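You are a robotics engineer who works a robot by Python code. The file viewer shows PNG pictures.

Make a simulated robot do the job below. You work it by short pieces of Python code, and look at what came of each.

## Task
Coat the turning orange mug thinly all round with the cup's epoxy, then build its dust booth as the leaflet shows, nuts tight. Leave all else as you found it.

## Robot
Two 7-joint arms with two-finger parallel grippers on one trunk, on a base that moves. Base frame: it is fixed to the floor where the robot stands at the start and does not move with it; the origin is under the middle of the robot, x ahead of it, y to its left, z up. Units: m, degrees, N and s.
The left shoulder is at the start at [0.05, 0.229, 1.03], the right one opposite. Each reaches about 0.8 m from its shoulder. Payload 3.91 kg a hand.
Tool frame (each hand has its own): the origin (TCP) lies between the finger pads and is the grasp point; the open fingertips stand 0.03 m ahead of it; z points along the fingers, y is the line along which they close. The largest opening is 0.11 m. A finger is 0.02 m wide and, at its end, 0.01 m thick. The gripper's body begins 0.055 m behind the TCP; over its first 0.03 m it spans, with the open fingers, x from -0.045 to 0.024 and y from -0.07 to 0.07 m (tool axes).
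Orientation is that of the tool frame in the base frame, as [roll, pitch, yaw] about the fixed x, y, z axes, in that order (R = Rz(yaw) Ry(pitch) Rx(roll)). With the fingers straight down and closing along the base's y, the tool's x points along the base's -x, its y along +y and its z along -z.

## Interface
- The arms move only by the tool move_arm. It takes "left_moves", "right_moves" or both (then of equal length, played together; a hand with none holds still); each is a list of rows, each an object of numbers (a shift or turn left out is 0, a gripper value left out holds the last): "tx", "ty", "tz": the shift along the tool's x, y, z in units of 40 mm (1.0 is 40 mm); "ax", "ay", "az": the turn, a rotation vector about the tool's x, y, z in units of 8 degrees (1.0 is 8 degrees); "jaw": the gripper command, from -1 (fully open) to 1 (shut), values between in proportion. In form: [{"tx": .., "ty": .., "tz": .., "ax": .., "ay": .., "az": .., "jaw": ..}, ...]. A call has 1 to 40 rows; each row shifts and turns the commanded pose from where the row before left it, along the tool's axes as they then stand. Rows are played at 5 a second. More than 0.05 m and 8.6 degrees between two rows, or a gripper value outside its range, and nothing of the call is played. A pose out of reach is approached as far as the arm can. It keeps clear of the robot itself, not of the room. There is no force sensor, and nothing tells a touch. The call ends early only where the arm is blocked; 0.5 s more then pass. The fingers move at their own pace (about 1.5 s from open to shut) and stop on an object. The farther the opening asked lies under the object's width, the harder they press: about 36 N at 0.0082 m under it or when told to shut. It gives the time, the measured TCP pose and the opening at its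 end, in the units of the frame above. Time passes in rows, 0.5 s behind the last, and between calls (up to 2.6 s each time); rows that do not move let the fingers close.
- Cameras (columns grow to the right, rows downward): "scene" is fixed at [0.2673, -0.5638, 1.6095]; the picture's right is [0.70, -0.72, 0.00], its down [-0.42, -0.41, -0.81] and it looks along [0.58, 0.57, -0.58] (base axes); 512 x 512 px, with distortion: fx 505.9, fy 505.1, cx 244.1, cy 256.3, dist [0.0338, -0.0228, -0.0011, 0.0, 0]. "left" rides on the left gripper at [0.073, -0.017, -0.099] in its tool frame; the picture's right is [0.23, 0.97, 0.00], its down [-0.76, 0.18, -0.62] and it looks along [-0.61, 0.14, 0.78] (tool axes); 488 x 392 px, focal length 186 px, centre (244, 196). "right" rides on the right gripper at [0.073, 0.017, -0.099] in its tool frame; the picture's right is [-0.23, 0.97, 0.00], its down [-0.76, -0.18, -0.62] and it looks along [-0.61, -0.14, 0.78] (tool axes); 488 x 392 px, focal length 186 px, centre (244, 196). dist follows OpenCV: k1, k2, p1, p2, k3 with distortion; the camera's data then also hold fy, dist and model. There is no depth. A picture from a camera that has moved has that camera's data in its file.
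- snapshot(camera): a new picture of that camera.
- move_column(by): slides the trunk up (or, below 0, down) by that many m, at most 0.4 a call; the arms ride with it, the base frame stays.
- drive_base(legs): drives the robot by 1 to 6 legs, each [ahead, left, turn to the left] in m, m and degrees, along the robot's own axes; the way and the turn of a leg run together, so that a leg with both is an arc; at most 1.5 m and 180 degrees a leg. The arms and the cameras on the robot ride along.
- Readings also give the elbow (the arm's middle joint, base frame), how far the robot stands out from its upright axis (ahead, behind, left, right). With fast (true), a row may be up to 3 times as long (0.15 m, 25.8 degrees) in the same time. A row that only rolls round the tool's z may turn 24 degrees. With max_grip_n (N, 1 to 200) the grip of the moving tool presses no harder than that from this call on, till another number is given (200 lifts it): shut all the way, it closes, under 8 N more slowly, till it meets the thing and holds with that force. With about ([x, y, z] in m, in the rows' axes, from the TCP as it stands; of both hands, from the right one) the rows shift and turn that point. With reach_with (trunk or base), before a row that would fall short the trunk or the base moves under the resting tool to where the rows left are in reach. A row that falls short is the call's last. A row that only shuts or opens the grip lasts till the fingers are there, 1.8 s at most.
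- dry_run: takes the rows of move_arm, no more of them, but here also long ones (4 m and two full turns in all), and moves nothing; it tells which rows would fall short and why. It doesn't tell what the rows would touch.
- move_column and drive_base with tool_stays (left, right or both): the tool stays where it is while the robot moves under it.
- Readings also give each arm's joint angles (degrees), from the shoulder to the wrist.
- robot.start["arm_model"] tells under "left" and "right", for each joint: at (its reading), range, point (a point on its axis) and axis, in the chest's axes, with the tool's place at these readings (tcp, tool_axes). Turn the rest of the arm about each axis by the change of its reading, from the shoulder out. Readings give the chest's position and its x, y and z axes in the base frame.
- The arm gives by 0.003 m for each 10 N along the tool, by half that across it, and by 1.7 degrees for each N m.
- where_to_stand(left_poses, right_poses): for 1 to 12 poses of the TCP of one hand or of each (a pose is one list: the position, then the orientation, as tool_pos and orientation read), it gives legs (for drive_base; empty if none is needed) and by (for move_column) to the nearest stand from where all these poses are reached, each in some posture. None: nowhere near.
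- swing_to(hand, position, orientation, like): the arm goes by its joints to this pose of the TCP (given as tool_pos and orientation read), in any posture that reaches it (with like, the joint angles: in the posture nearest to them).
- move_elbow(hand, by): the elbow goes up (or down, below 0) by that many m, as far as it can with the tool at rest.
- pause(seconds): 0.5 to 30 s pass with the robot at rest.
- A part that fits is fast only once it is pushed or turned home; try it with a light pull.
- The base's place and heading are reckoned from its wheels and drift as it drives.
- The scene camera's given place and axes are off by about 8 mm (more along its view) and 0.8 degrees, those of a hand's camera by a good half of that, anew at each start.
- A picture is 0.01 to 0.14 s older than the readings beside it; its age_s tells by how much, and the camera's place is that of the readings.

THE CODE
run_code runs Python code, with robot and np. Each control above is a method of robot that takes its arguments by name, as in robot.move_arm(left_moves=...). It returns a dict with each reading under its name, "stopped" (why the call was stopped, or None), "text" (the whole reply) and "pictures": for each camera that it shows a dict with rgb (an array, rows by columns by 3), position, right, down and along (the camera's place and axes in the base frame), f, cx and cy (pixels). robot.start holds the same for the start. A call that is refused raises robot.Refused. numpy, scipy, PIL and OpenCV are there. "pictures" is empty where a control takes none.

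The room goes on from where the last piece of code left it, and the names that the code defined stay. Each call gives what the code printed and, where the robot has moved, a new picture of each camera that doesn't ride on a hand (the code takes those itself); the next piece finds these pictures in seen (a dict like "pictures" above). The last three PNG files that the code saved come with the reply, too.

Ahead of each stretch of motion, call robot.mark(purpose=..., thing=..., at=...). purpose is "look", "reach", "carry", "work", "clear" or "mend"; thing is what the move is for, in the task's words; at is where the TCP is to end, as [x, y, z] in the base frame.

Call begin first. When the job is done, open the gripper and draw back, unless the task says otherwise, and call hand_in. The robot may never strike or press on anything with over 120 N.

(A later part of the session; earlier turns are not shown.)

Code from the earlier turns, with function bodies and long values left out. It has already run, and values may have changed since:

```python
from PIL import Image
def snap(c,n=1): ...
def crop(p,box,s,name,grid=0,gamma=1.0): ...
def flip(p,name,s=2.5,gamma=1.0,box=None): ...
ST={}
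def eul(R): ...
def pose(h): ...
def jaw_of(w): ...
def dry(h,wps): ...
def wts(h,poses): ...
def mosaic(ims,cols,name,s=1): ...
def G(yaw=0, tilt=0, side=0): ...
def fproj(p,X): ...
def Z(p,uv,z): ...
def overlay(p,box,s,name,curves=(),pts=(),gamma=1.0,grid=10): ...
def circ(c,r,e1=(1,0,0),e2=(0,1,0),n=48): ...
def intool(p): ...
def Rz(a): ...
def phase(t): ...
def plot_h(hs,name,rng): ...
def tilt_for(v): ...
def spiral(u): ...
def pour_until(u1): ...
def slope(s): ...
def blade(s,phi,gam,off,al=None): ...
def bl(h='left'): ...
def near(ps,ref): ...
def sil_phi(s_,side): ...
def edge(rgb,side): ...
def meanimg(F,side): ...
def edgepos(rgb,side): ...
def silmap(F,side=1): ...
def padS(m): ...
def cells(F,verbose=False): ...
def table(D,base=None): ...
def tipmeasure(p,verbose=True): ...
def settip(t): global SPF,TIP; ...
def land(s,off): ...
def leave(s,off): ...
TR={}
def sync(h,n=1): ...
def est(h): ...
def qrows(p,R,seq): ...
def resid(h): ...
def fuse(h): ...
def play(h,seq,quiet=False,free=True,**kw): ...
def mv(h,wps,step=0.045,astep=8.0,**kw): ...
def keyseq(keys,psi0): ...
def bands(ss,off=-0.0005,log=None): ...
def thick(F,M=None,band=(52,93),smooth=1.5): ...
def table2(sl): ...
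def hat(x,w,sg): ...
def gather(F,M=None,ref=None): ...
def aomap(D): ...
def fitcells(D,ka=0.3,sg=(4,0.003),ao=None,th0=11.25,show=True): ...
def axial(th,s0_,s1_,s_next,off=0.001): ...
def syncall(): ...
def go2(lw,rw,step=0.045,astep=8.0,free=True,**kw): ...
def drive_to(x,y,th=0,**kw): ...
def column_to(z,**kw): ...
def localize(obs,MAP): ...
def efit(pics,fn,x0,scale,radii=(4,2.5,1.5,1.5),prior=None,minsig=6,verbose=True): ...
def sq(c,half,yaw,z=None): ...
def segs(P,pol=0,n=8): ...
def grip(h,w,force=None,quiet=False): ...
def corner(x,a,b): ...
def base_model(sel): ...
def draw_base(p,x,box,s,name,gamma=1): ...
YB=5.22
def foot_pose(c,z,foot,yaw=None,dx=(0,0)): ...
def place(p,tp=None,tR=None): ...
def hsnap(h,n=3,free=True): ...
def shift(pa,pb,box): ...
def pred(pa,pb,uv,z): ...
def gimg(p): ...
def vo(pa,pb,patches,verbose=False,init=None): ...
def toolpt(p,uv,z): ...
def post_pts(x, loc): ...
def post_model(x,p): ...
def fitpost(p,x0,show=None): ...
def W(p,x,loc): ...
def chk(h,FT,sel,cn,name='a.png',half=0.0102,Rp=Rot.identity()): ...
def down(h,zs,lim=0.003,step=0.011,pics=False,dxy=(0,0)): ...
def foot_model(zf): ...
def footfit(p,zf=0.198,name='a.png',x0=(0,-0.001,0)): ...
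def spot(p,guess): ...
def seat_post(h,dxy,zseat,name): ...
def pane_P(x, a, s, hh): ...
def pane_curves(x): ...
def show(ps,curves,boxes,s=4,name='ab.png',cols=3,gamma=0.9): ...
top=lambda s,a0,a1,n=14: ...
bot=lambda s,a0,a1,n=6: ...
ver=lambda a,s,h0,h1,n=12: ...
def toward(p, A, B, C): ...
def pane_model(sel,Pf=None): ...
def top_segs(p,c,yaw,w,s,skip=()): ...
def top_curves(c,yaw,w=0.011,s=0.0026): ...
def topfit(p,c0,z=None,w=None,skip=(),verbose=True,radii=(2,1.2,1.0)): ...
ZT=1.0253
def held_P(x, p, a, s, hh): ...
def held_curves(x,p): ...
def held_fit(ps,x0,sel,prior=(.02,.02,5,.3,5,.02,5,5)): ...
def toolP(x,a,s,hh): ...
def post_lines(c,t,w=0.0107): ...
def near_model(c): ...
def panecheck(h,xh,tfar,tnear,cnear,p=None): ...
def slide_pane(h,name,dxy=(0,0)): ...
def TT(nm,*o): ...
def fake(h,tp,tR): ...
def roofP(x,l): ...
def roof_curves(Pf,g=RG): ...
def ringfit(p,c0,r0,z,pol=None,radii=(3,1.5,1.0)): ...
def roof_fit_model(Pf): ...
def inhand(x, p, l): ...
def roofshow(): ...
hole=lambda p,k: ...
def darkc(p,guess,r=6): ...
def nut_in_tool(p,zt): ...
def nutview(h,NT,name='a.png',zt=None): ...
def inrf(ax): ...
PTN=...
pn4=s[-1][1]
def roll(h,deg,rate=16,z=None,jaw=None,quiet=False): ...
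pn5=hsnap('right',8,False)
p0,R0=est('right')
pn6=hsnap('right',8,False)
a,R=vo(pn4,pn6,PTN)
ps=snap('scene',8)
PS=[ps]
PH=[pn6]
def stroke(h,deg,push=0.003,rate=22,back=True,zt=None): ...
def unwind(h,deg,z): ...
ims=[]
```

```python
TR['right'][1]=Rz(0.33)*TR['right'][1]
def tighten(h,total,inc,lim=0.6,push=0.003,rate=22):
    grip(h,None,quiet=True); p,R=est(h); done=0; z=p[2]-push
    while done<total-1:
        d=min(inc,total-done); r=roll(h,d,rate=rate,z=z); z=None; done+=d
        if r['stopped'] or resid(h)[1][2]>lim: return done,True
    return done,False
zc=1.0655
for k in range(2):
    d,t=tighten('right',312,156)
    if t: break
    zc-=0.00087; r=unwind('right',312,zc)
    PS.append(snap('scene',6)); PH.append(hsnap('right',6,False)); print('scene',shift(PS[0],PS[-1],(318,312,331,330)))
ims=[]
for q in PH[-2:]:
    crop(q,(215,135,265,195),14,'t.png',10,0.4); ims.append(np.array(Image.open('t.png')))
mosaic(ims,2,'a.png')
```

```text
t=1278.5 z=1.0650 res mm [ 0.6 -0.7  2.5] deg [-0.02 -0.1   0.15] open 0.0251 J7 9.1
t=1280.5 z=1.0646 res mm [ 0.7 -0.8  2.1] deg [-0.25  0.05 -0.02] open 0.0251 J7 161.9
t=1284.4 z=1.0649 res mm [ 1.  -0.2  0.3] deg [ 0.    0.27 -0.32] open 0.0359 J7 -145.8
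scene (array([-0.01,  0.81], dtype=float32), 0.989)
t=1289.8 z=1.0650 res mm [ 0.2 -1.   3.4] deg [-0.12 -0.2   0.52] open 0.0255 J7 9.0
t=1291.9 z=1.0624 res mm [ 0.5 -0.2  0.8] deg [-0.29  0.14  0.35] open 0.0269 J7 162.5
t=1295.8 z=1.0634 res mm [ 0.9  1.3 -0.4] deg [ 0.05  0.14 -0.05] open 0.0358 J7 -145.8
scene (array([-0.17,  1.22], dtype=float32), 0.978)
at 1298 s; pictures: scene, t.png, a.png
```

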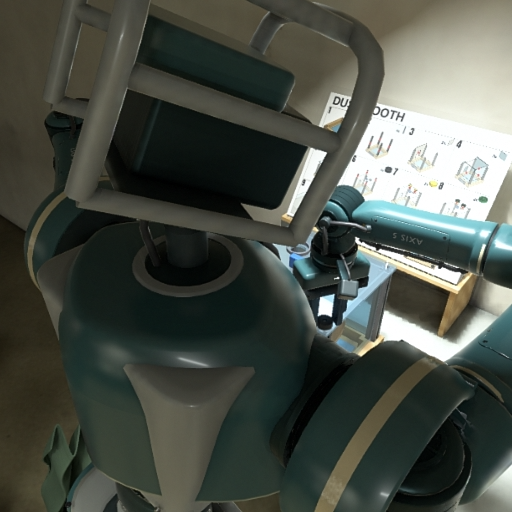

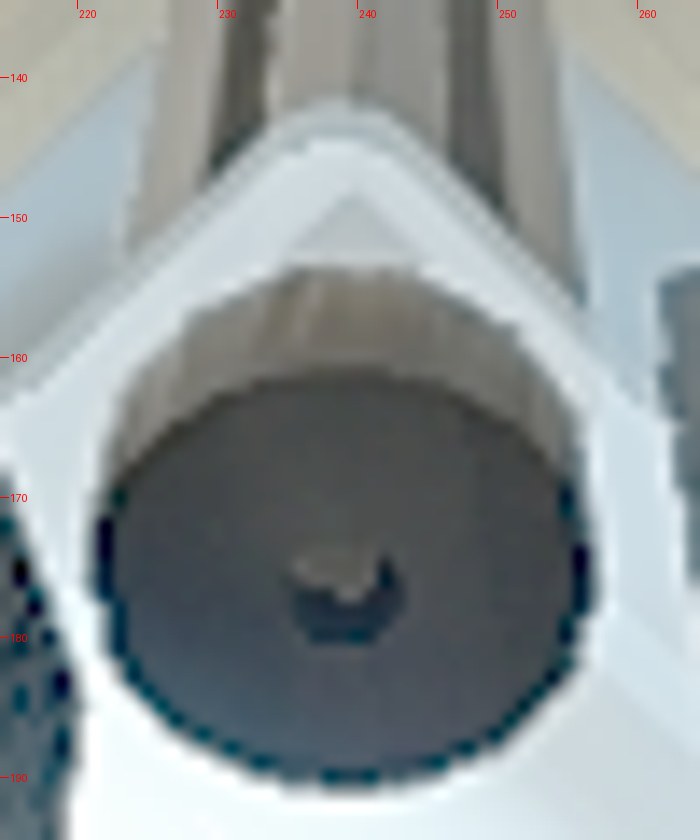

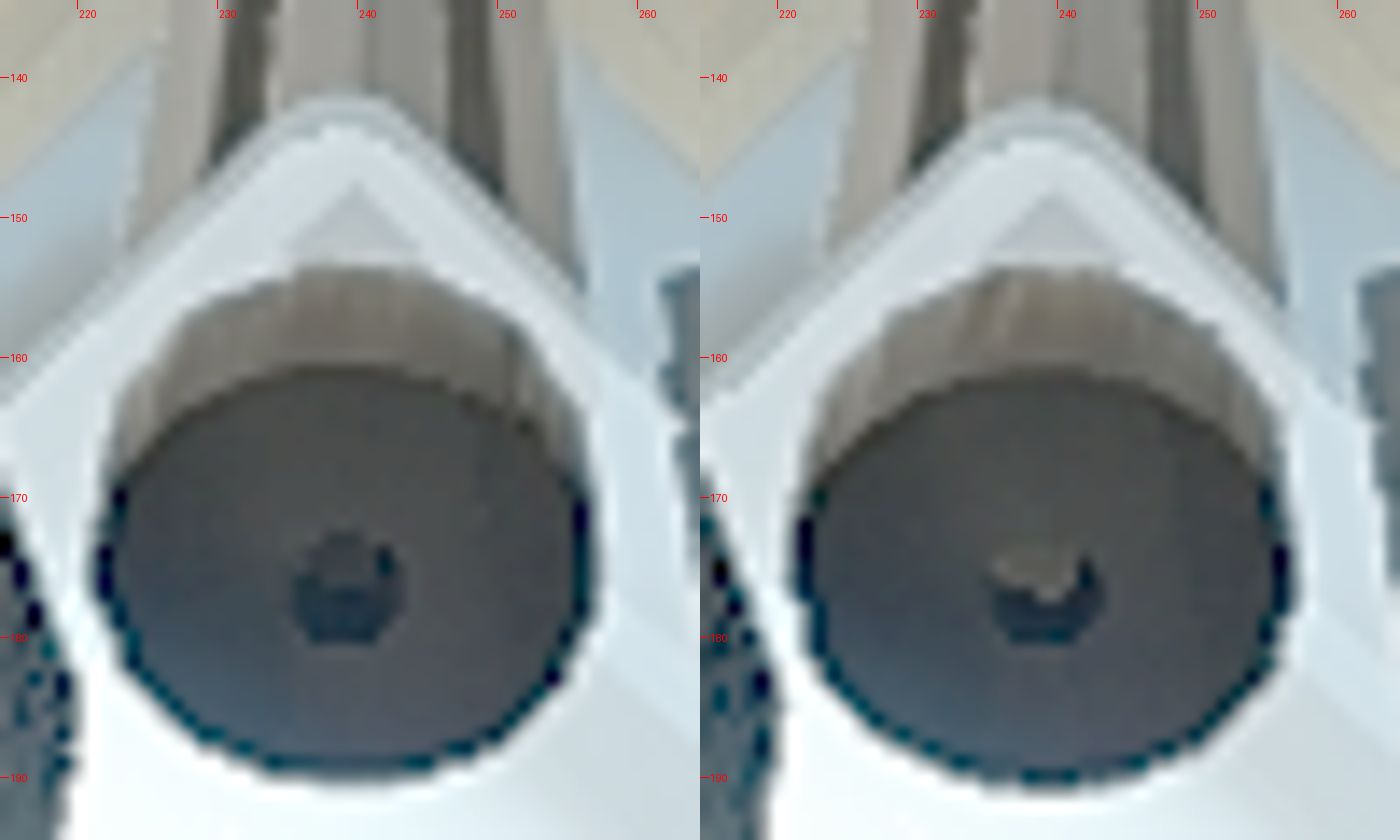

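```python
r=grip('right',None); p,R=est('right'); pa=hsnap('right',4,False)
z=p[2]-0.0015
for k in range(5):
    r=roll('right',12,rate=12,z=z); z=None
    if resid('right')[1][2]>1.2: break
pb=hsnap('right',4,False)
ims=[]
for q in(pa,pb):
    crop(q,(215,135,265,195),14,'t.png',10,0.4); ims.append(np.array(Image.open('t.png')))
mosaic(ims,2,'a.png')
```

```text
t=1301.8 right grip open 0.0266 res mm [ 1.1  1.2 -0.4] deg [-0.  -0.  -0.4]
t=1303.6 z=1.0633 res mm [0.4 0.3 1. ] deg [ 0.1  -0.04  0.35] open 0.0261 J7 -134.4
t=1304.3 z=1.0632 res mm [-0.  -0.1  0.9] deg [-0.34 -0.06  1.25] open 0.0254 J7 -123.2
at 1305 s; pictures: scene, t.png, a.png
```

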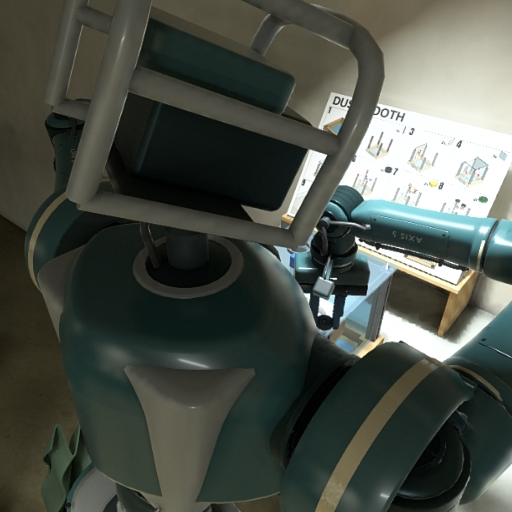

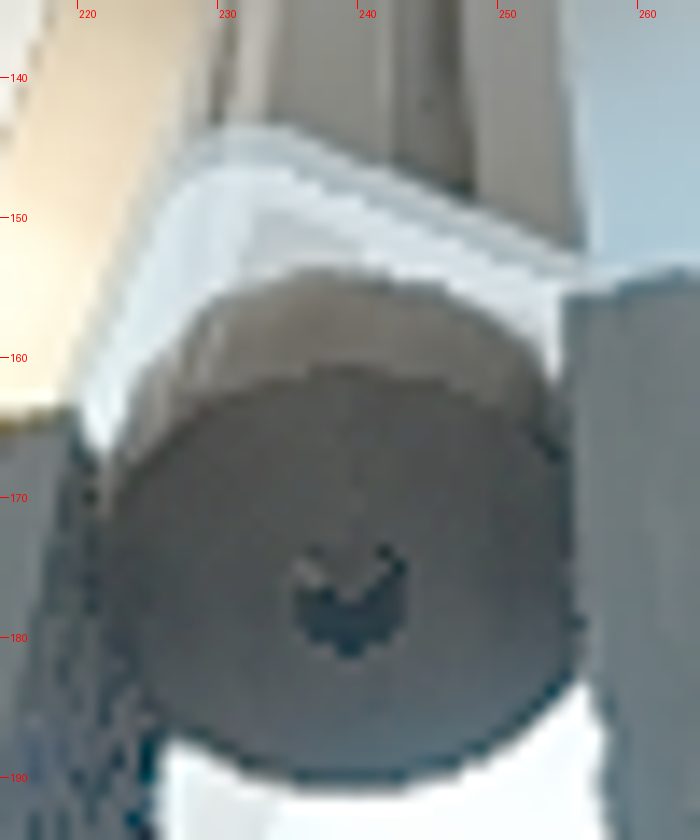

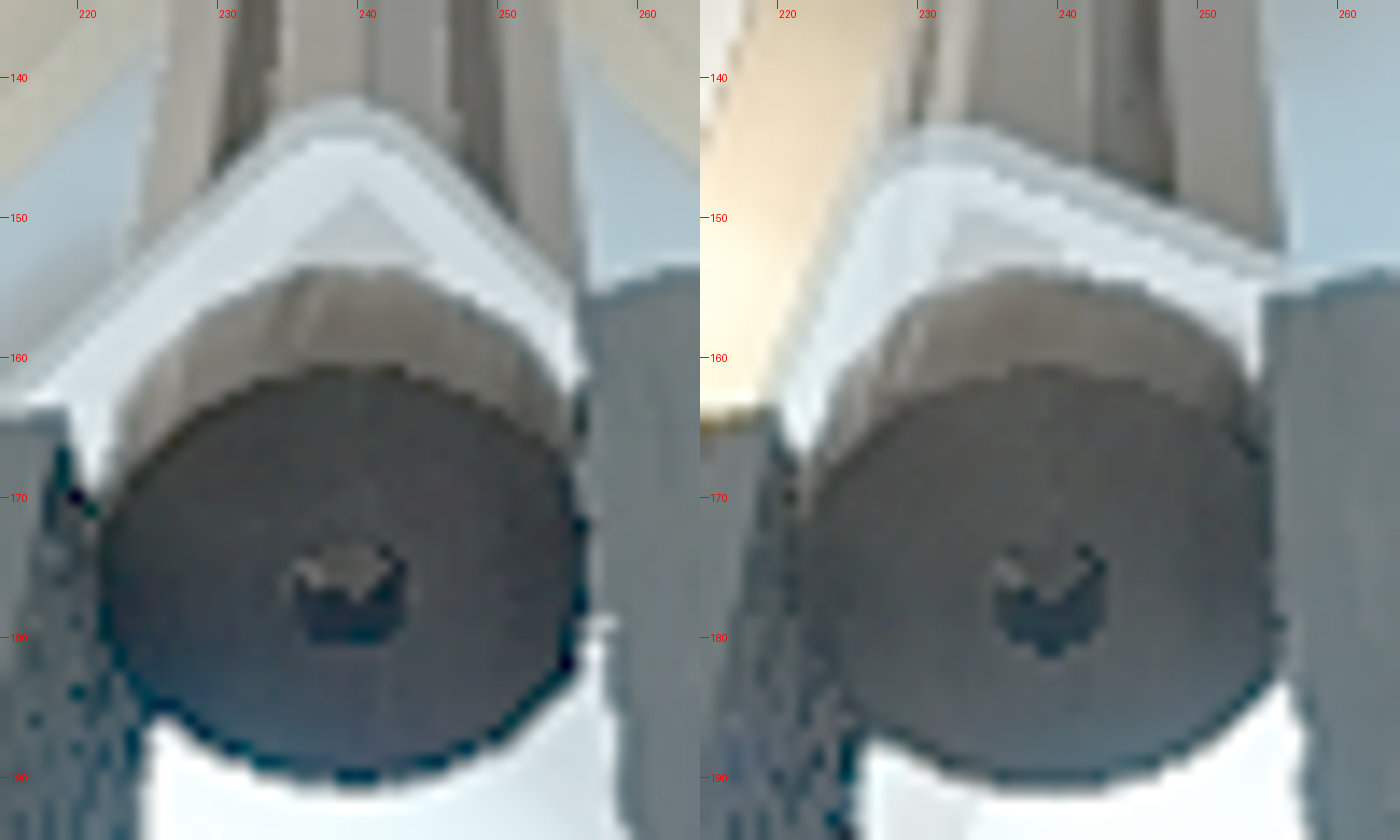

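```python
robot.mark(purpose='clear',thing='front-right nut',at=[0.7965,-0.215,1.11])
p0,R0=est('right')
r=mv('right',[((p0[0],p0[1],1.064),None,jaw_of(0.042)),((p0[0],p0[1],1.064),None),((p0[0],p0[1],1.064),None),((p0[0],p0[1],1.10),None),((0.785,-0.28,1.115),G(210,0))])
ps=snap('scene',8); print('base BR',shift(PS[0],ps,(360,325,388,345)),'BR post',shift(PS[0],ps,(372,270,395,300)),'nut',shift(PS[0],ps,(318,320,331,330)))
crop(ps,(300,300,350,345),16,'b.png',10,0.7)
robot.mark(purpose='reach',thing='second nut',at=[0.7139,-0.6355,0.8335])
WP=[((0.745,-0.50,1.03),G(180,0)),((0.718,-0.62,0.93),G(160,0)),((0.7139,-0.6355,0.87),G(160,0),None,0.02),((0.7139,-0.6355,0.87),None)]
r=dry('right',WP+[((0.7139,-0.6355,0.8335),None)])
if 'every row' in r['text']:
    r=mv('right',WP); pn=hsnap('right',6,True); flip(pn,'a.png'); NT,uv=nut_in_tool(pn,0.058); print(NT,uv,Z(pn,uv,0.812))
```

```text
t=1306.9 right at [ 0.785 -0.28   1.115] res mm [ 2.5 -0.7 -1.6] deg [-0.1  0.  -0.3] open 0.0421 q [102.7, 21.6, -90.5, 118.9, -77.6, 88.1, -111.8]
base BR (array([-0. ,  0.7], dtype=float32), 0.905) BR post None nut None
every row is in reach
t=1311.8 right at [ 0.7139 -0.6355  0.87  ] res mm [-1.9  2.   0.3] deg [ 0.2  0.  -0.1] open 0.0421 q [73.1, 91.3, -116.9, 127.1, -119.5, 56.1, -114.3]
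[-0.0011 -0.0004  0.058 ] [240.2027 156.6678] [ 0.7145 -0.6358  0.812 ]
at 1313 s; pictures: scene, b.png, a.png
```

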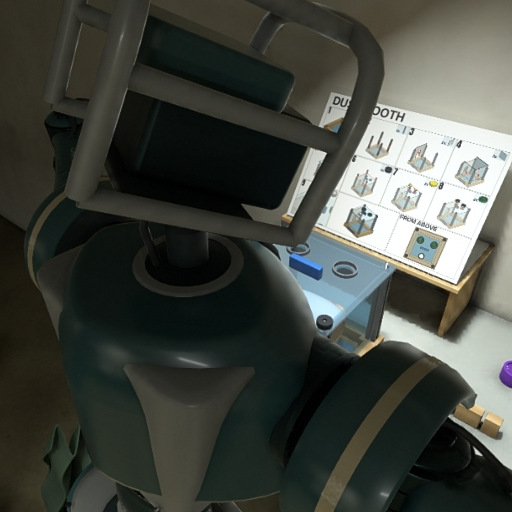

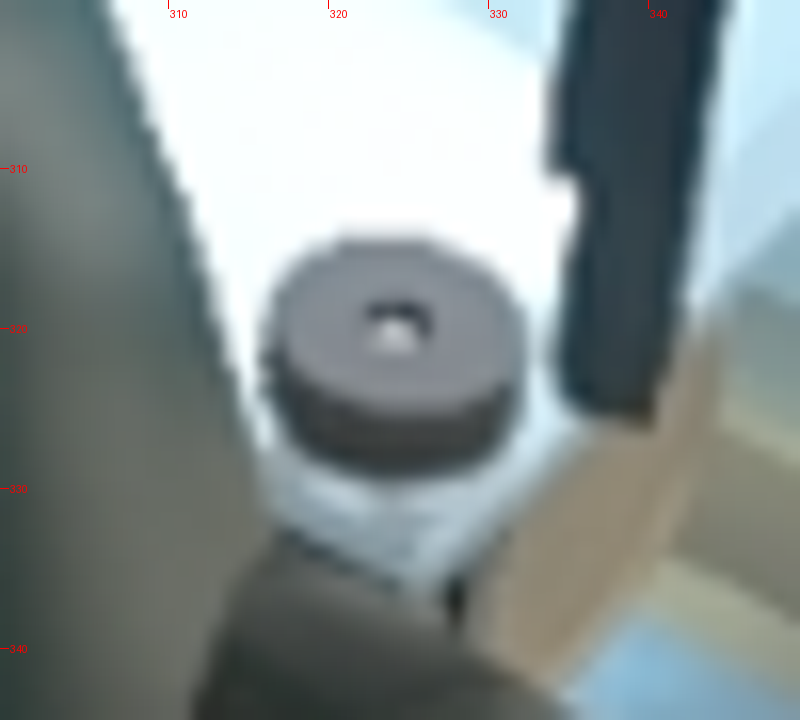

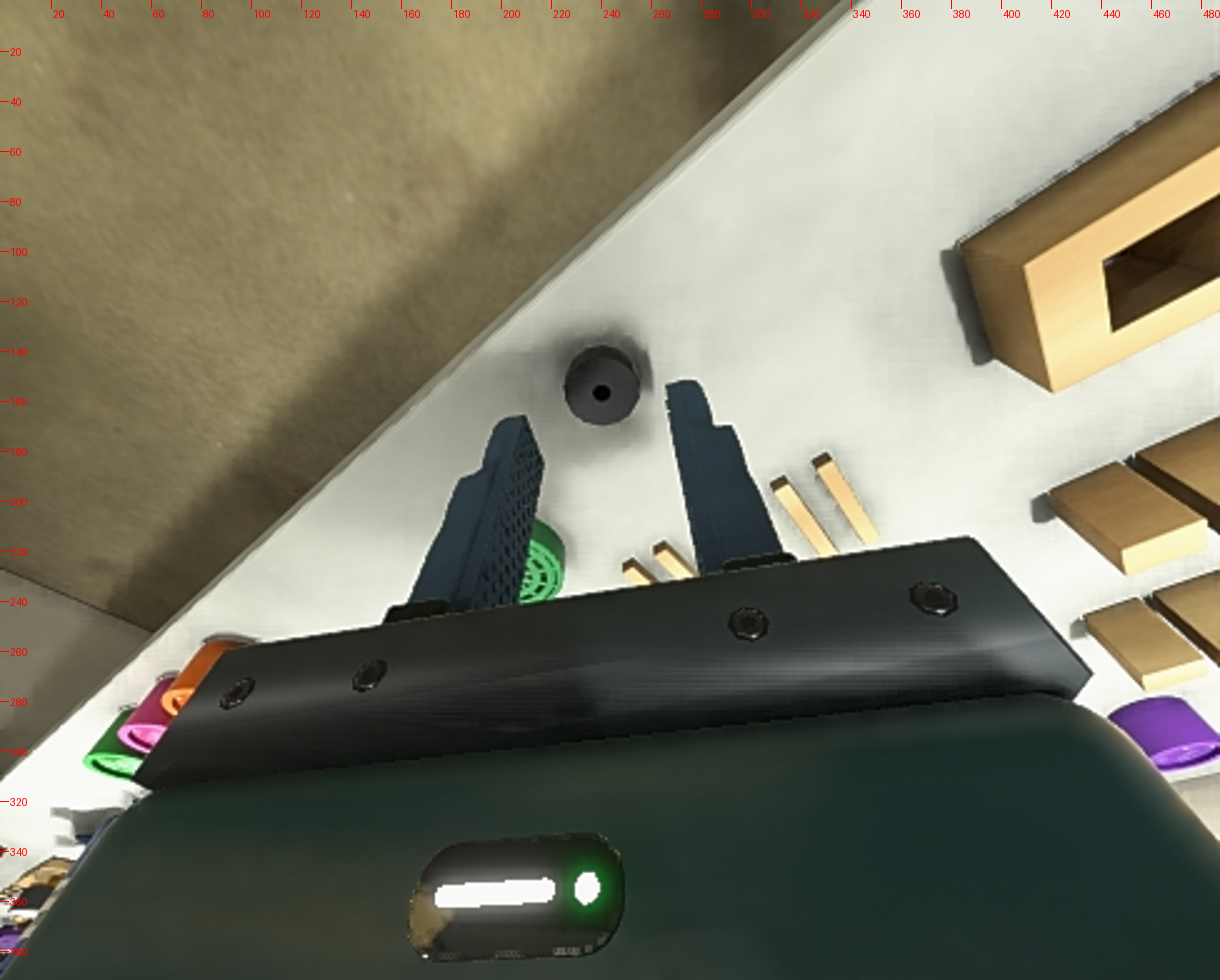

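```python
r=mv('right',[((0.7138,-0.6353,0.845),None),((0.7138,-0.6353,0.8335),None,None,0.006)],step=0.02)
pn1=hsnap('right',3,True); NT,uv=nut_in_tool(pn1,0.0215); print(NT,uv)
if abs(NT[0])>0.0012:
    p0,R0=est('right'); mv('right',[(p0+R0.apply([NT[0]*0.8,NT[1]*0.8,0]),None)])
grip('right',None)
robot.mark(purpose='carry',thing='second nut to the back-right stud',at=[1.0163,-0.1952,1.08])
p0,R0=est('right')
WP=[(p0+[0,0,0.027],None,None,0.015),((0.76,-0.56,0.99),G(172,0)),((0.90,-0.37,1.10),G(195,0)),((1.008,-0.207,1.11),G(210,0)),((1.0163,-0.1952,1.10),G(210,0),None,0.006),((1.0163,-0.1952,1.10),None)]
r=dry('right',WP)
def studview(h,NT,zt=0.021):
    p=hsnap(h,6,True); NT,uv=nut_in_tool(p,zt); ax=p['tp']+p['tR'].apply(NT); print('nut in tool',NT,ST[h+" joints allow a turn about the tool's z of"])
    u=int(uv[0]); overlay(p,(u-35,115,u+35,195),13,'a.png',[circ([ax[0],ax[1],1.0303],0.0045),np.array([[ax[0],ax[1],1.0303],[ax[0],ax[1],1.042]])]+top_curves([ax[0],ax[1],ZT],YB,0.0104,0.003),grid=5,gamma=0.7); return p,NT,ax
if 'every row' in r['text']:
    r=mv('right',WP); pn2,NT,ax=studview('right',NT)
```

```text
t=1316.9 right at [ 0.7138 -0.6353  0.8335] res mm [-1.  -0.1  1.3] deg [ 0.2  0.  -0.2] open 0.0421 q [69.1, 86.1, -119.1, 121.8, -123.2, 50.1, -110.8]
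[0.0001 0.0007 0.0215] [240.6131 176.8184]
t=1318.3 right grip open 0.0251 res mm [-1.  -0.3  1.2] deg [ 0.1  0.  -0.1]
every row is in reach
t=1323.0 right at [ 1.0163 -0.1952  1.1   ] res mm [ 0.8  0.1 -1.2] deg [-0.1 -0.1 -0.1] open 0.0249 q [96.2, -7.8, -92.9, 44.3, -83.3, 92.0, -157.1]
nut in tool [ 0.0004 -0.0001  0.021 ] [330.0, -10.0]
at 1324 s; pictures: scene, a.png
```

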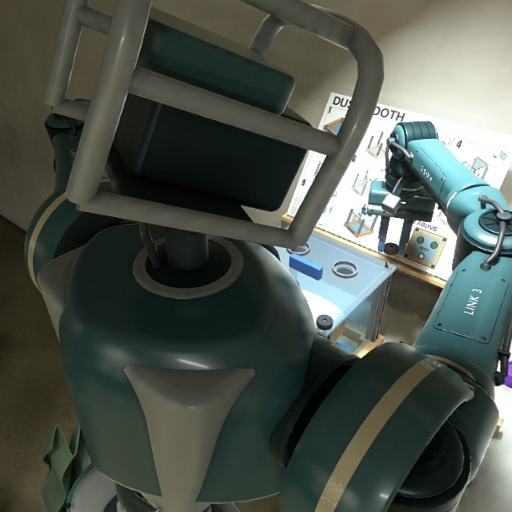

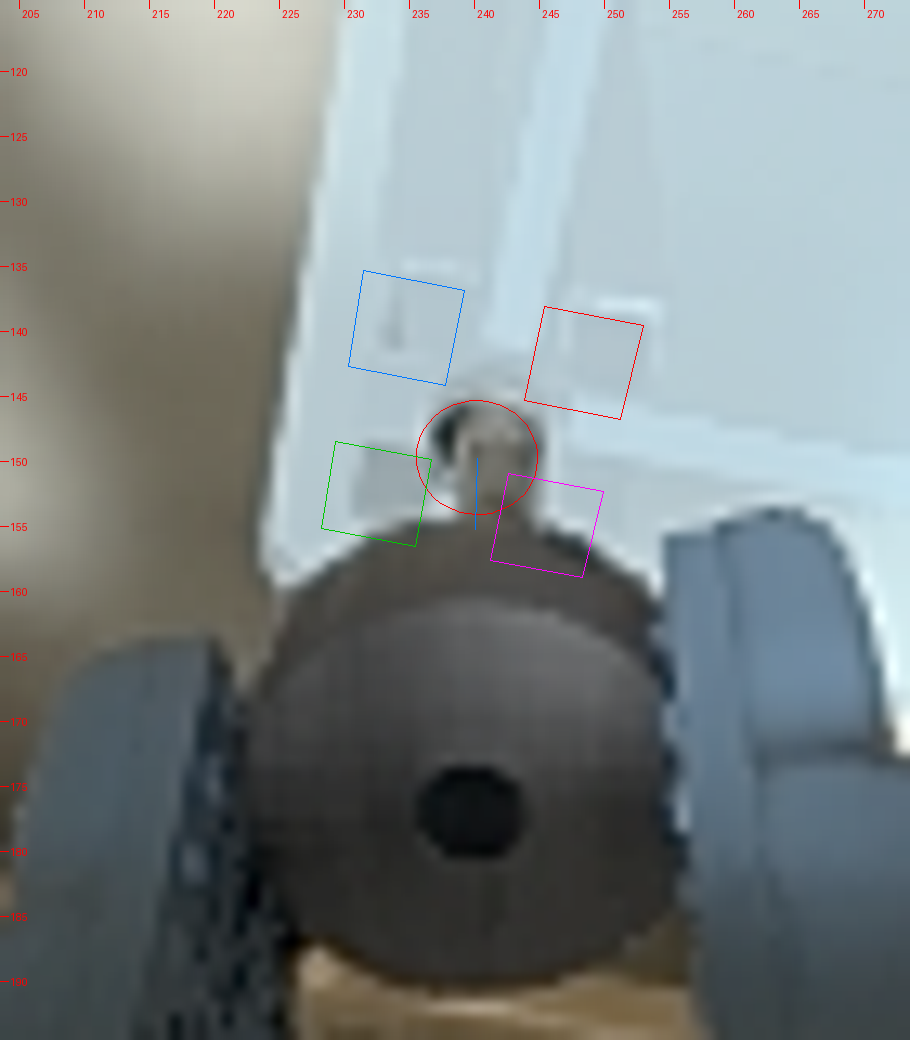

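```python
def set_nut(h,d):
    p0,R0=est(h); q=p0+np.r_[d[:2],0]
    mv(h,[(np.r_[q[:2],1.079],None,None,0.008),(np.r_[q[:2],1.079],None),(np.r_[q[:2],1.0705],None,None,0.003)],free=False)
    if resid(h)[0][2]>0.003: print('on the tip'); return False
    ok,s=down(h,[1.064],lim=0.02,step=0.004,pics=True); return s[-1][1]
d=Z(pn2,(241.6,148.7),1.0303)-ax; print(d)
pn4=set_nut('right',d)
if pn4 is not False: crop(pn4,(205,125,275,200),13,'a.png',5,0.6); print(pn4['tp'])
```

```text
[-0.0014  0.001  -0.0485]
t=1328.6 right at [ 1.015  -0.1942  1.0705] res mm [ 1.7 -0.  -0.1] deg [-0.2 -0.  -0.1] open 0.0249 q [93.6, -7.6, -94.1, 45.4, -84.5, 89.4, -156.3]
t=1329.3 right at [ 1.015  -0.1942  1.064 ] res mm [ 0.5 -0.4  4.9] deg [ 0.1 -0.1 -0.1] open 0.0249 q [93.2, -7.5, -94.1, 45.3, -84.6, 89.0, -156.4]
[ 1.0155 -0.1946  1.0689]
at 1330 s; pictures: scene, a.png
```

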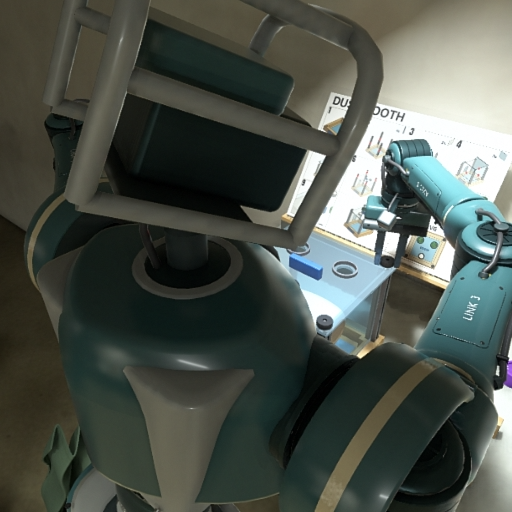

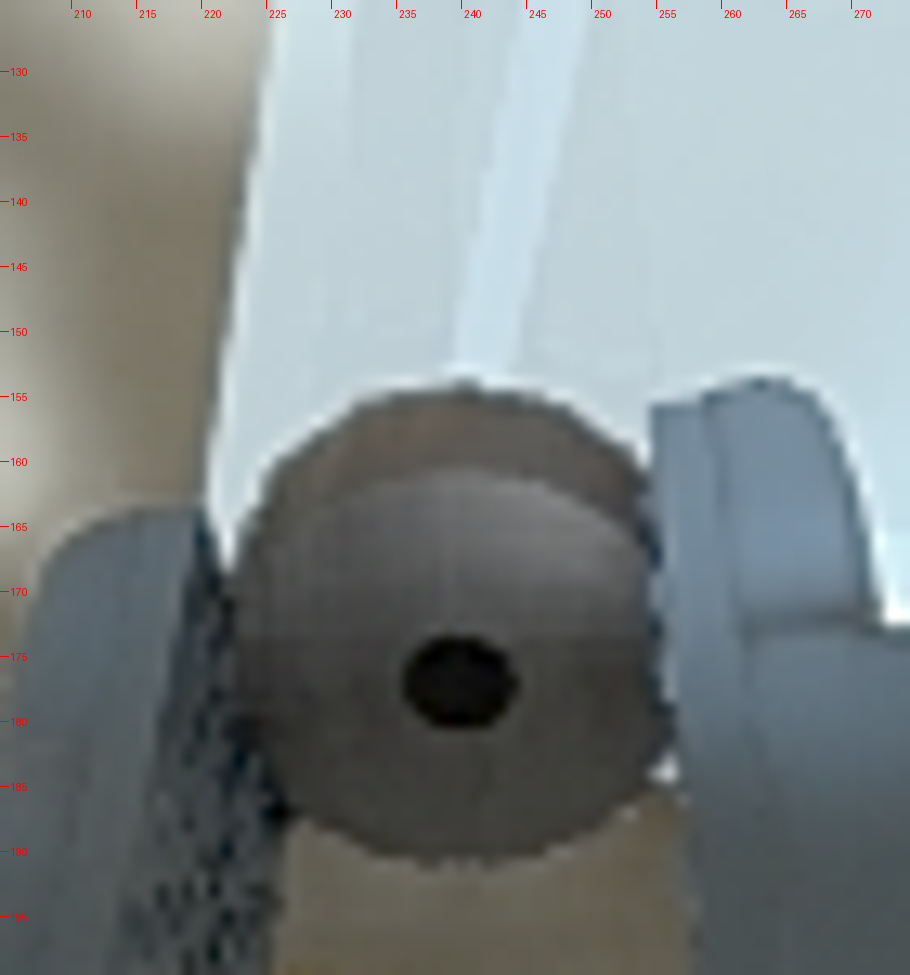

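```python
def screw_strokes(h,zc,n=3,deg=315,held=True):
    for k in range(n):
        if k or not held: grip(h,None,quiet=True)
        o0=ST[h+'_opening']; r=roll(h,deg,rate=22.5,z=zc-0.003)
        if r['stopped'] or resid(h)[1][2]>0.9 or r[h+'_opening']>o0+0.001: print('early resistance'); return zc,False
        zc-=0.00087; unwind(h,deg,zc)
    return zc,True
def screw_finish(h,zc,first=90,inc=22.5,nmax=9):
    b=resid(h)[1][2]; grip(h,None,quiet=True); o0=ST[h+'_opening']; done=0; z=zc-0.002
    for d in [first]+[inc]*nmax:
        r=roll(h,d,rate=22.5,z=z); z=None; done+=d
        if r['stopped'] or resid(h)[1][2]>1.0 or r[h+'_opening']>o0+0.001: break
    print('turned',done,'baseline',b); return done
robot.mark(purpose='work',thing='screw the back-right nut down tight',at=[1.0155,-0.1946,1.064])
p0,R0=est('right'); mv('right',[((1.0157,-0.1944,1.065),None)],free=False,quiet=True)
zc,ok=screw_strokes('right',1.0678)
if ok: done=screw_finish('right',zc)
pb=hsnap('right',4,False); crop(pb,(205,125,275,200),13,'a.png',5,0.6)
```

```text
t=1334.3 z=1.0675 res mm [-0.1  1.6  2.7] deg [-0.11 -0.06  0.06] open 0.0249 J7 157.4
t=1338.5 z=1.0663 res mm [ 1.6  0.1 -0.6] deg [ 0.1   0.06 -0.08] open 0.0359 J7 -156.7
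t=1342.8 z=1.0652 res mm [1.  0.9 1.3] deg [-0.23 -0.13 -0.14] open 0.0251 J7 157.9
t=1347.0 z=1.0646 res mm [ 0.2  0.8 -1.5] deg [0.02 0.01 0.32] open 0.0361 J7 -157.0
t=1351.2 z=1.0638 res mm [1.2 1.2 0.7] deg [-0.11 -0.06 -0.04] open 0.0252 J7 157.7
t=1355.4 z=1.0656 res mm [0.4 0.2 0.4] deg [-0.17  0.13 -0.08] open 0.0358 J7 -156.7
t=1357.6 z=1.0653 res mm [ 0.6 -0.3  2.1] deg [-0.06 -0.27  0.2 ] open 0.0249 J7 -66.9
t=1358.4 z=1.0638 res mm [ 0.8 -0.1  0.6] deg [ 0.06 -0.29  0.2 ] open 0.0249 J7 -44.4
t=1359.2 z=1.0651 res mm [ 0.7 -0.9  1.9] deg [-0.2  -0.04  0.09] open 0.0249 J7 -21.9
t=1359.8 z=1.0651 res mm [ 0.4 -1.1  1.9] deg [-0.12 -0.01  0.59] open 0.0249 J7 0.2
t=1360.7 z=1.0651 res mm [ 0.2 -0.9  1.9] deg [-0.04  0.09  1.29] open 0.0249 J7 22.1
turned 180.0 baseline -0.08169288603584987
at 1361 s; pictures: scene, a.png
```

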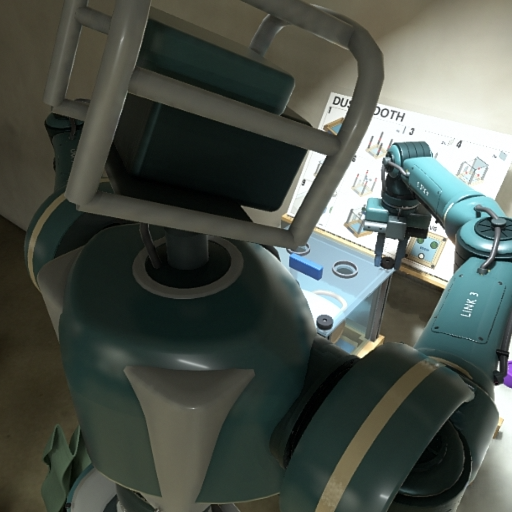

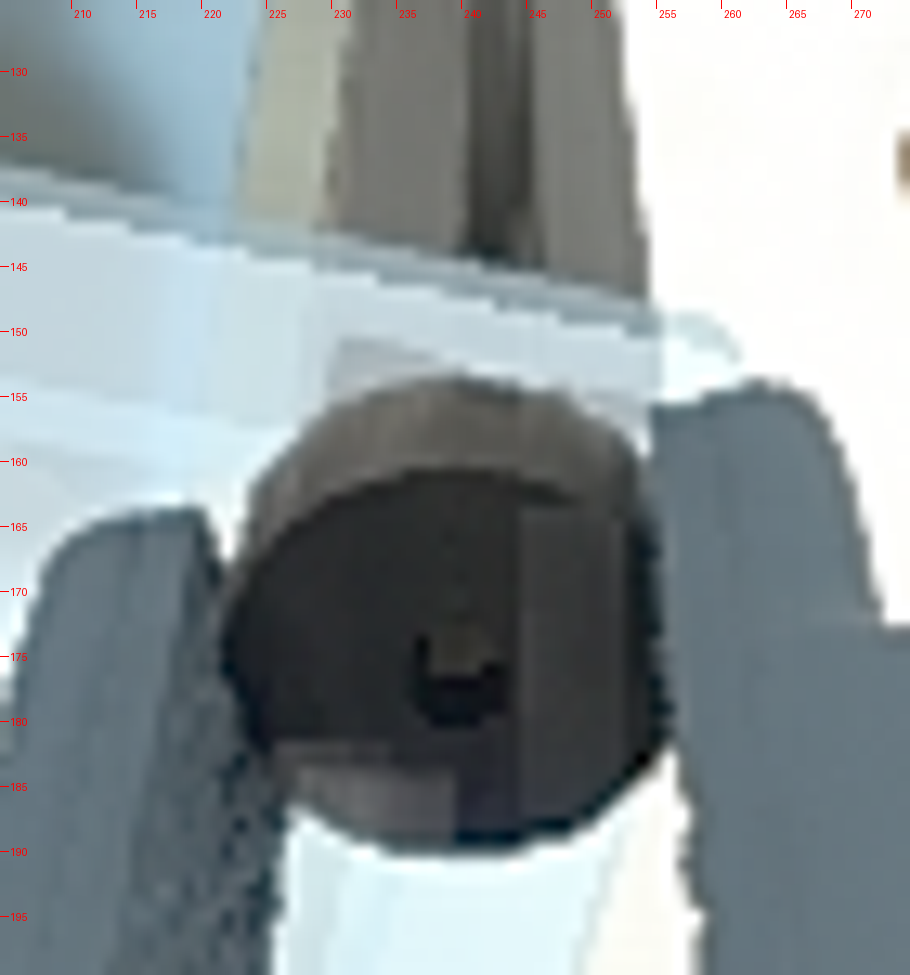

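```python
r=roll('right',12,rate=6)
pc=hsnap('right',4,False)
ims=[]
for q in(pb,pc):
    crop(q,(215,135,265,195),14,'t.png',10,0.4); ims.append(np.array(Image.open('t.png')))
mosaic(ims,2,'a.png')
```

```text
t=1365.0 z=1.0650 res mm [ 0.4 -0.6  1.8] deg [-0.33  0.1   1.49] open 0.025 J7 33.6
at 1366 s; pictures: scene, t.png, a.png
```

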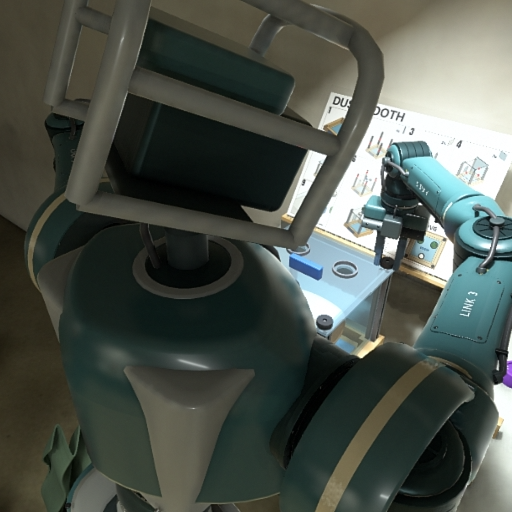

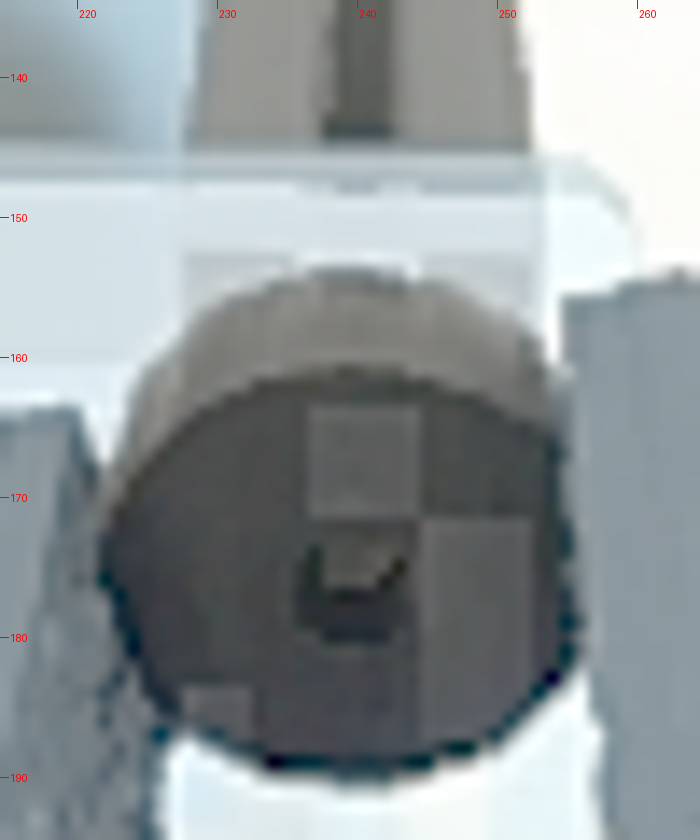

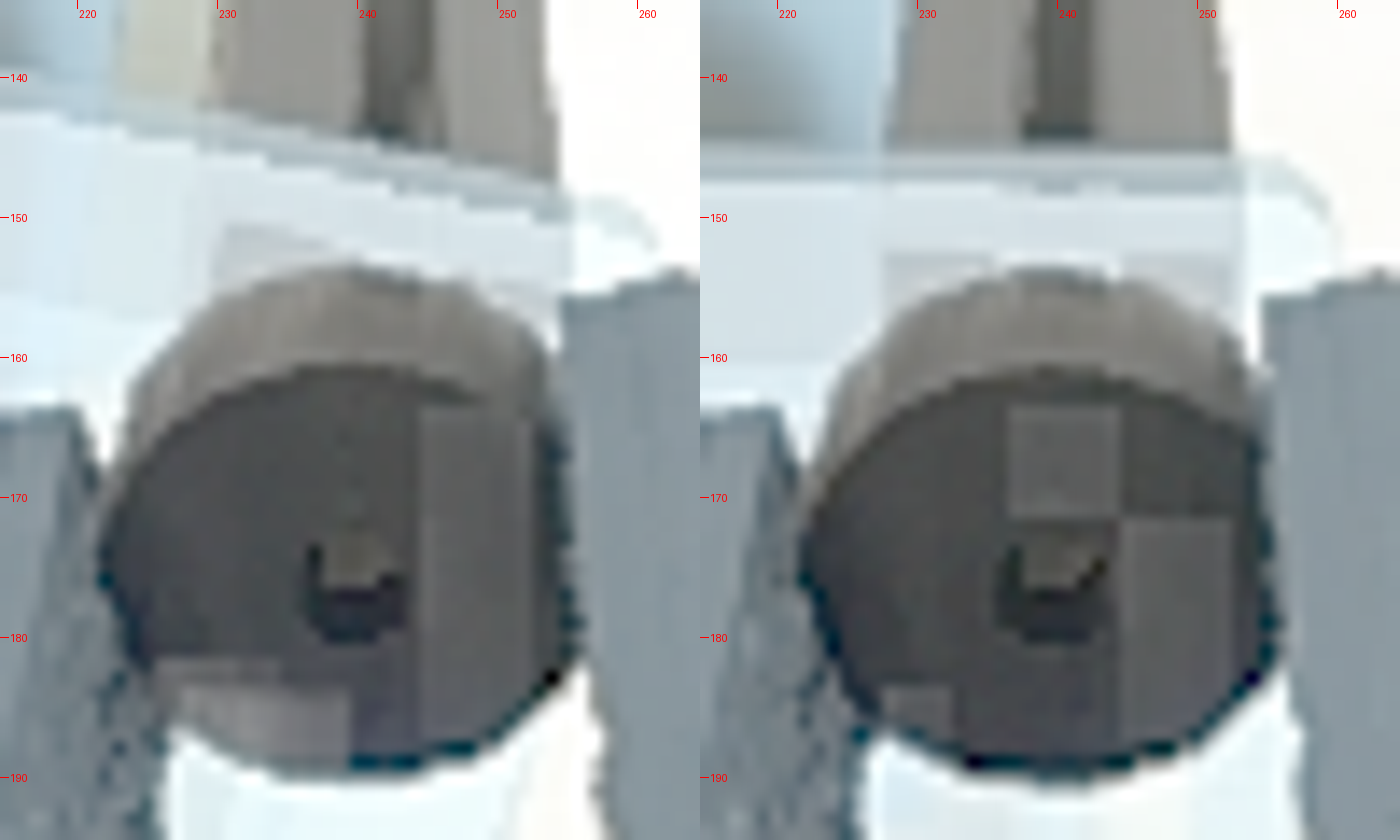

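```python
for k in range(5):
    r=roll('right',9,rate=9)
    if r['right_opening']>0.0256 or resid('right')[1][2]>2.6: break
ps=snap('scene',6); print(shift(PS[0],ps,(366,290,392,340)))
```

```text
t=1369.1 z=1.0650 res mm [ 0.5 -0.4  1.8] deg [-0.49  0.02  1.59] open 0.0254 J7 42.5
t=1369.8 z=1.0648 res mm [ 1.1 -0.5  1.6] deg [-0.18  0.11  0.99] open 0.0262 J7 51.9
(array([-5.86, 25.01], dtype=float32), 0.836)
at 1371 s; pictures: scene
```

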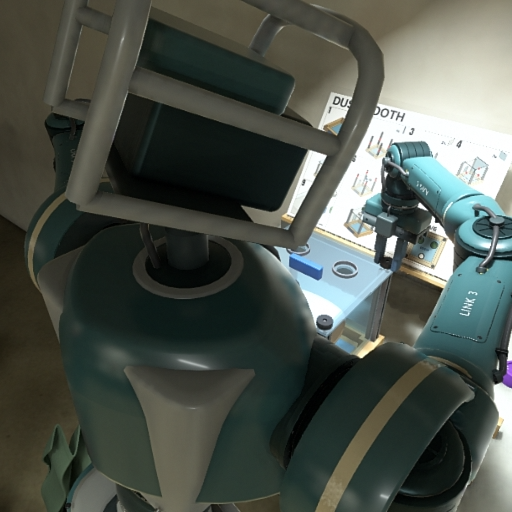

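```python
robot.mark(purpose='clear',thing='back-right nut',at=[1.0157,-0.1944,1.11])
p0,R0=est('right'); print(eul(R0))
r=mv('right',[((p0[0],p0[1],1.065),None,jaw_of(0.042)),((p0[0],p0[1],1.065),None),((p0[0],p0[1],1.065),None),((p0[0],p0[1],1.10),None)])
dry('right',[((0.7765,0.0036,1.11),G(100,0)),((0.7765,0.0036,1.10),G(200,0)),((0.7765,0.0036,1.064),G(240,0))])
robot.mark(purpose='reach',thing='third nut',at=[0.8379,-0.8731,0.8335])
WP=[((0.98,-0.33,1.115),G(20,0)),((0.88,-0.70,1.03),G(70,0)),((0.842,-0.86,0.93),G(95,0)),((0.8375,-0.8715,0.875),G(95,0),None,0.02),((0.8375,-0.8715,0.875),None)]
r=dry('right',WP+[((0.8375,-0.8715,0.8335),None)])
if 'every row' in r['text']:
    r=mv('right',WP); pn=hsnap('right',6,True); flip(pn,'a.png')
```

```text
[np.float64(179.98), np.float64(-0.01), np.float64(0.01)]
t=1372.4 right at [ 1.0157 -0.1944  1.1   ] res mm [-1.9  1.8  0.2] deg [-0.3  0.1  0.1] open 0.0422 q [98.4, -8.2, -97.6, 44.7, -78.1, 89.9, 52.9]
right hand would fall short: row 4, 5, 6, 7, 8, 9, 10 (row 4: joint 2 at its end (1 is at the shoulder); short by 0.075 m and 25.0 degrees; no clear posture reaches the last pose from here; it does with the base 0.071 m ahead and 0.071 to the left; it does with the tool turned by [14.0, 4.0, 0.0] degrees about the base axes; with reach_with the robot looks for a place from which the rows are in reach)
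every row is in reach
t=1377.5 right at [ 0.8375 -0.8715  0.875 ] res mm [-1.1 -0.7  0.5] deg [-0.1 -0.1 -0.1] open 0.0422 q [75.7, 79.0, -110.6, 66.1, -77.1, 57.4, -110.2]
at 1379 s; pictures: scene, a.png
```

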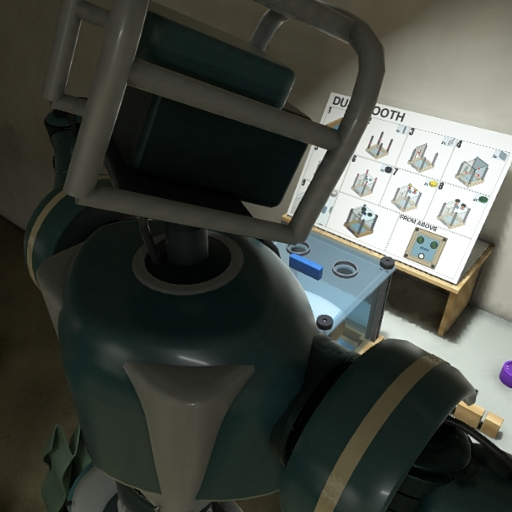

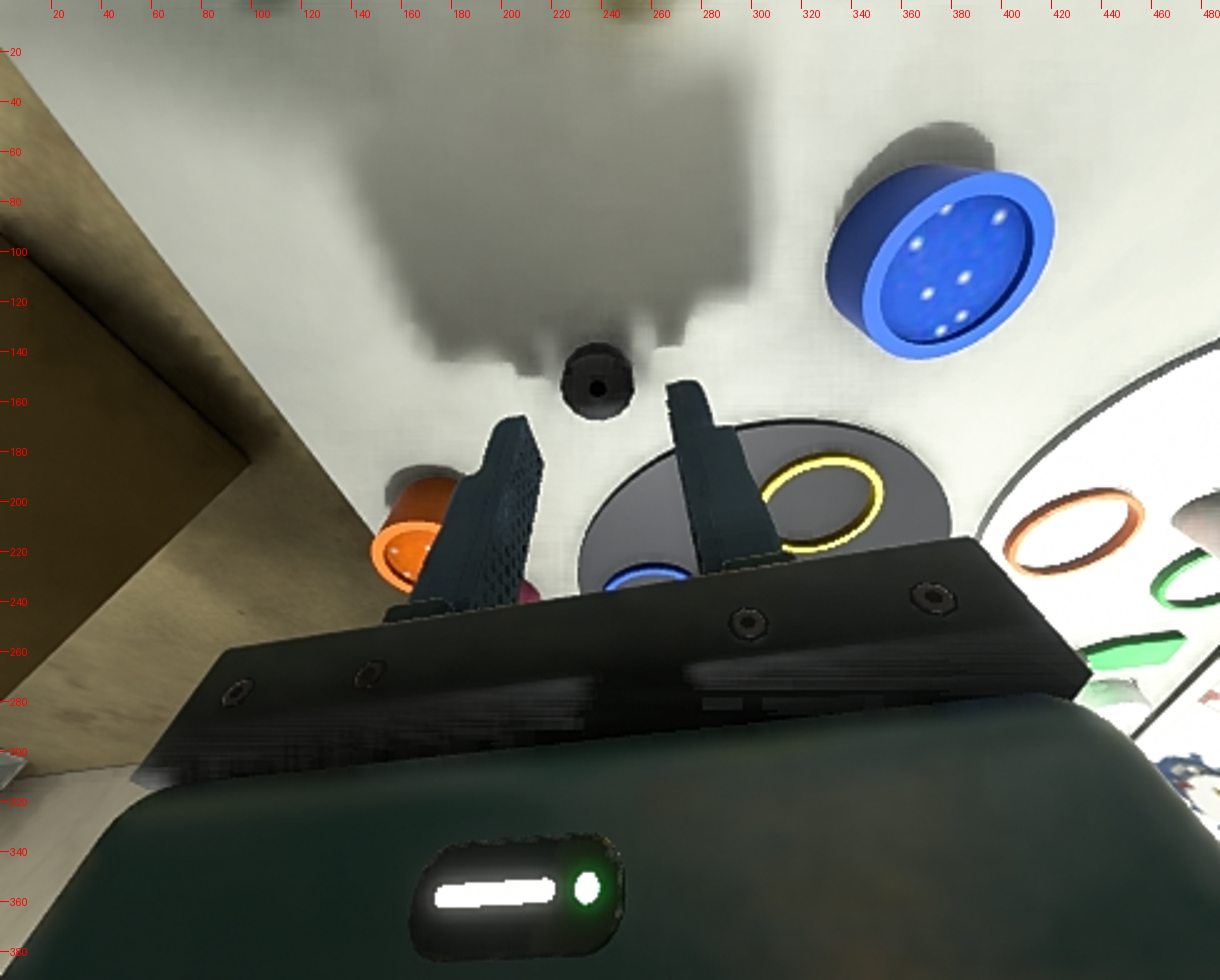

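```python
uv=darkc(pn,(238.5,154.5),4); c=Z(pn,uv,0.812); print(uv,c)
r=mv('right',[((c[0]-0.0003,c[1]-0.0002,0.847),None),((c[0]-0.0003,c[1]-0.0002,0.8335),None,None,0.006)],step=0.02)
pn1=hsnap('right',3,True); NT,uv=nut_in_tool(pn1,0.0215); print(NT,uv); crop(pn1,(190,140,290,215),9,'a.png',10,0.6)
if abs(NT[0])>0.0012:
    p0,R0=est('right'); mv('right',[(p0+R0.apply([NT[0]*0.8,NT[1]*0.8,0]),None)])
grip('right',None)
robot.mark(purpose='carry',thing='third nut to the front-left stud',at=[0.7765,0.0036,1.08])
p0,R0=est('right')
WP=[(p0+[0,0,0.03],None,None,0.015),((0.83,-0.78,1.0),G(115,0)),((0.79,-0.50,1.12),G(165,0)),((0.78,-0.30,1.13),G(200,0))]
r=dry('right',WP)
if 'every row' in r['text']: r=mv('right',WP)
for tilt in(15,20):
    RD=G(100,-tilt); tp=np.array([1.0543,0.1493,0.806])-RD.apply([0,0,0.024]); print(tp); wts('left',[(tp,RD),((0.9956,0.0236,1.065),G(100,0))])
```

```text
[238.6559 154.9301] [ 0.8354 -0.8734  0.812 ]
t=1382.7 right at [ 0.8351 -0.8736  0.8335] res mm [0.1 0.4 0.4] deg [-0.1 -0.1 -0.1] open 0.0422 q [68.8, 74.2, -111.0, 60.0, -71.8, 51.6, -113.5]
[-0.0012 -0.0011  0.0215] [238.7389 178.6612]
t=1384.4 right grip open 0.0257 res mm [-0.   0.5  0.5] deg [-0.1 -0.1 -0.1]
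every row is in reach
t=1388.8 right at [ 0.78 -0.3   1.13] res mm [-0.  -1.  -1.9] deg [-0.1  0.1 -0.1] open 0.0257 q [103.1, 25.7, -88.3, 122.2, -76.0, 90.1, -102.4]
[1.0532 0.1554 0.8292]
stand 0.463 -0.185 -14.3 chest z 1.049 0.4
[1.0529 0.1574 0.8286]
stand 0.463 -0.185 -14.3 chest z 1.049 0.4
at 1389 s; pictures: scene, a.png
```

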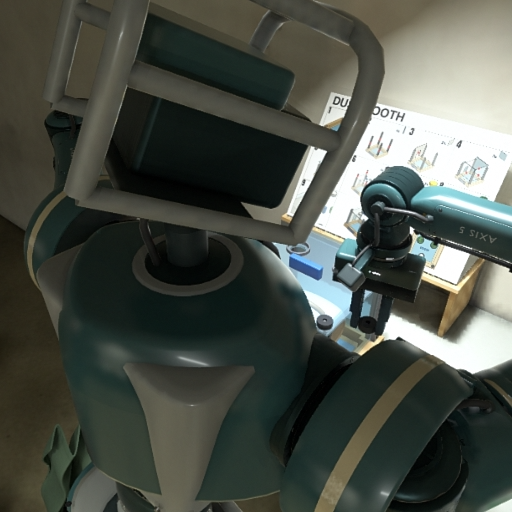

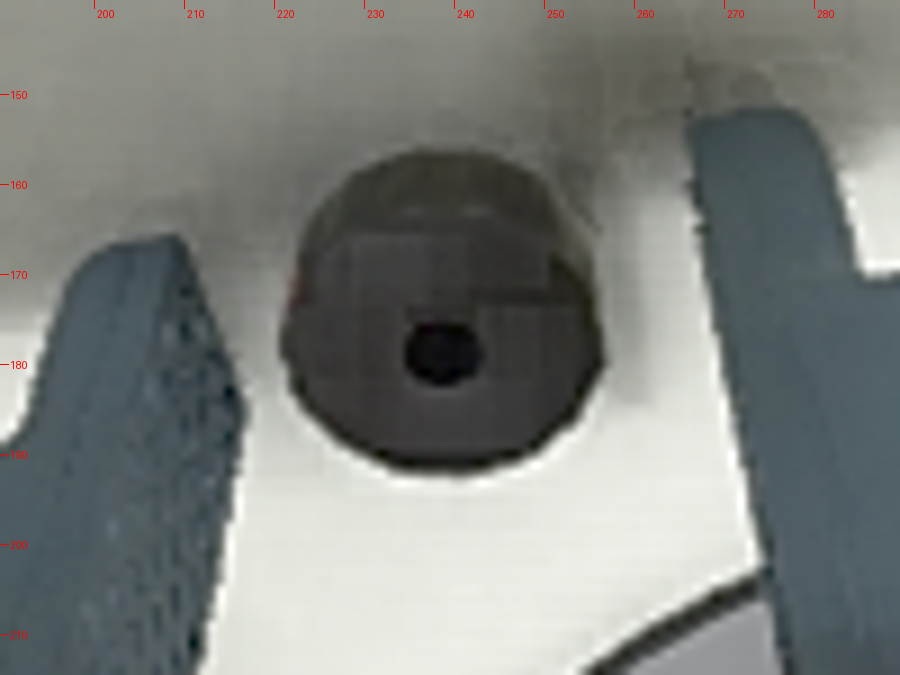

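```python
robot.mark(purpose='carry',thing='third nut to the front-left stud',at=[0.7765,0.0036,1.08])
r=drive_to(0.447,-0.12,0.7)
pr=hsnap('right',4,True); flip(pr,'a.png'); pl=hsnap('left',4,True); flip(pl,'b.png')
```

```text
t=1391.5 stop=None base=[0.4468, -0.1241, 0.5] cz=1.248
  left [0.9379, 0.2981, 1.1346] [-179.9, 18.0, 100.1] open=0.0448 q=[101.2, 66.4, -93.6, 76.9, -70.2, 91.3, 111.2] elb=[0.6308, 0.385, 1.2738]
  right [0.763, -0.162, 1.1277] [-179.8, -0.1, -160.1] open=0.0257 q=[103.2, 25.7, -88.3, 122.1, -75.9, 90.2, -102.4] elb=[0.7807, -0.4624, 1.3137]
at 1394 s; pictures: scene, a.png, b.png
```

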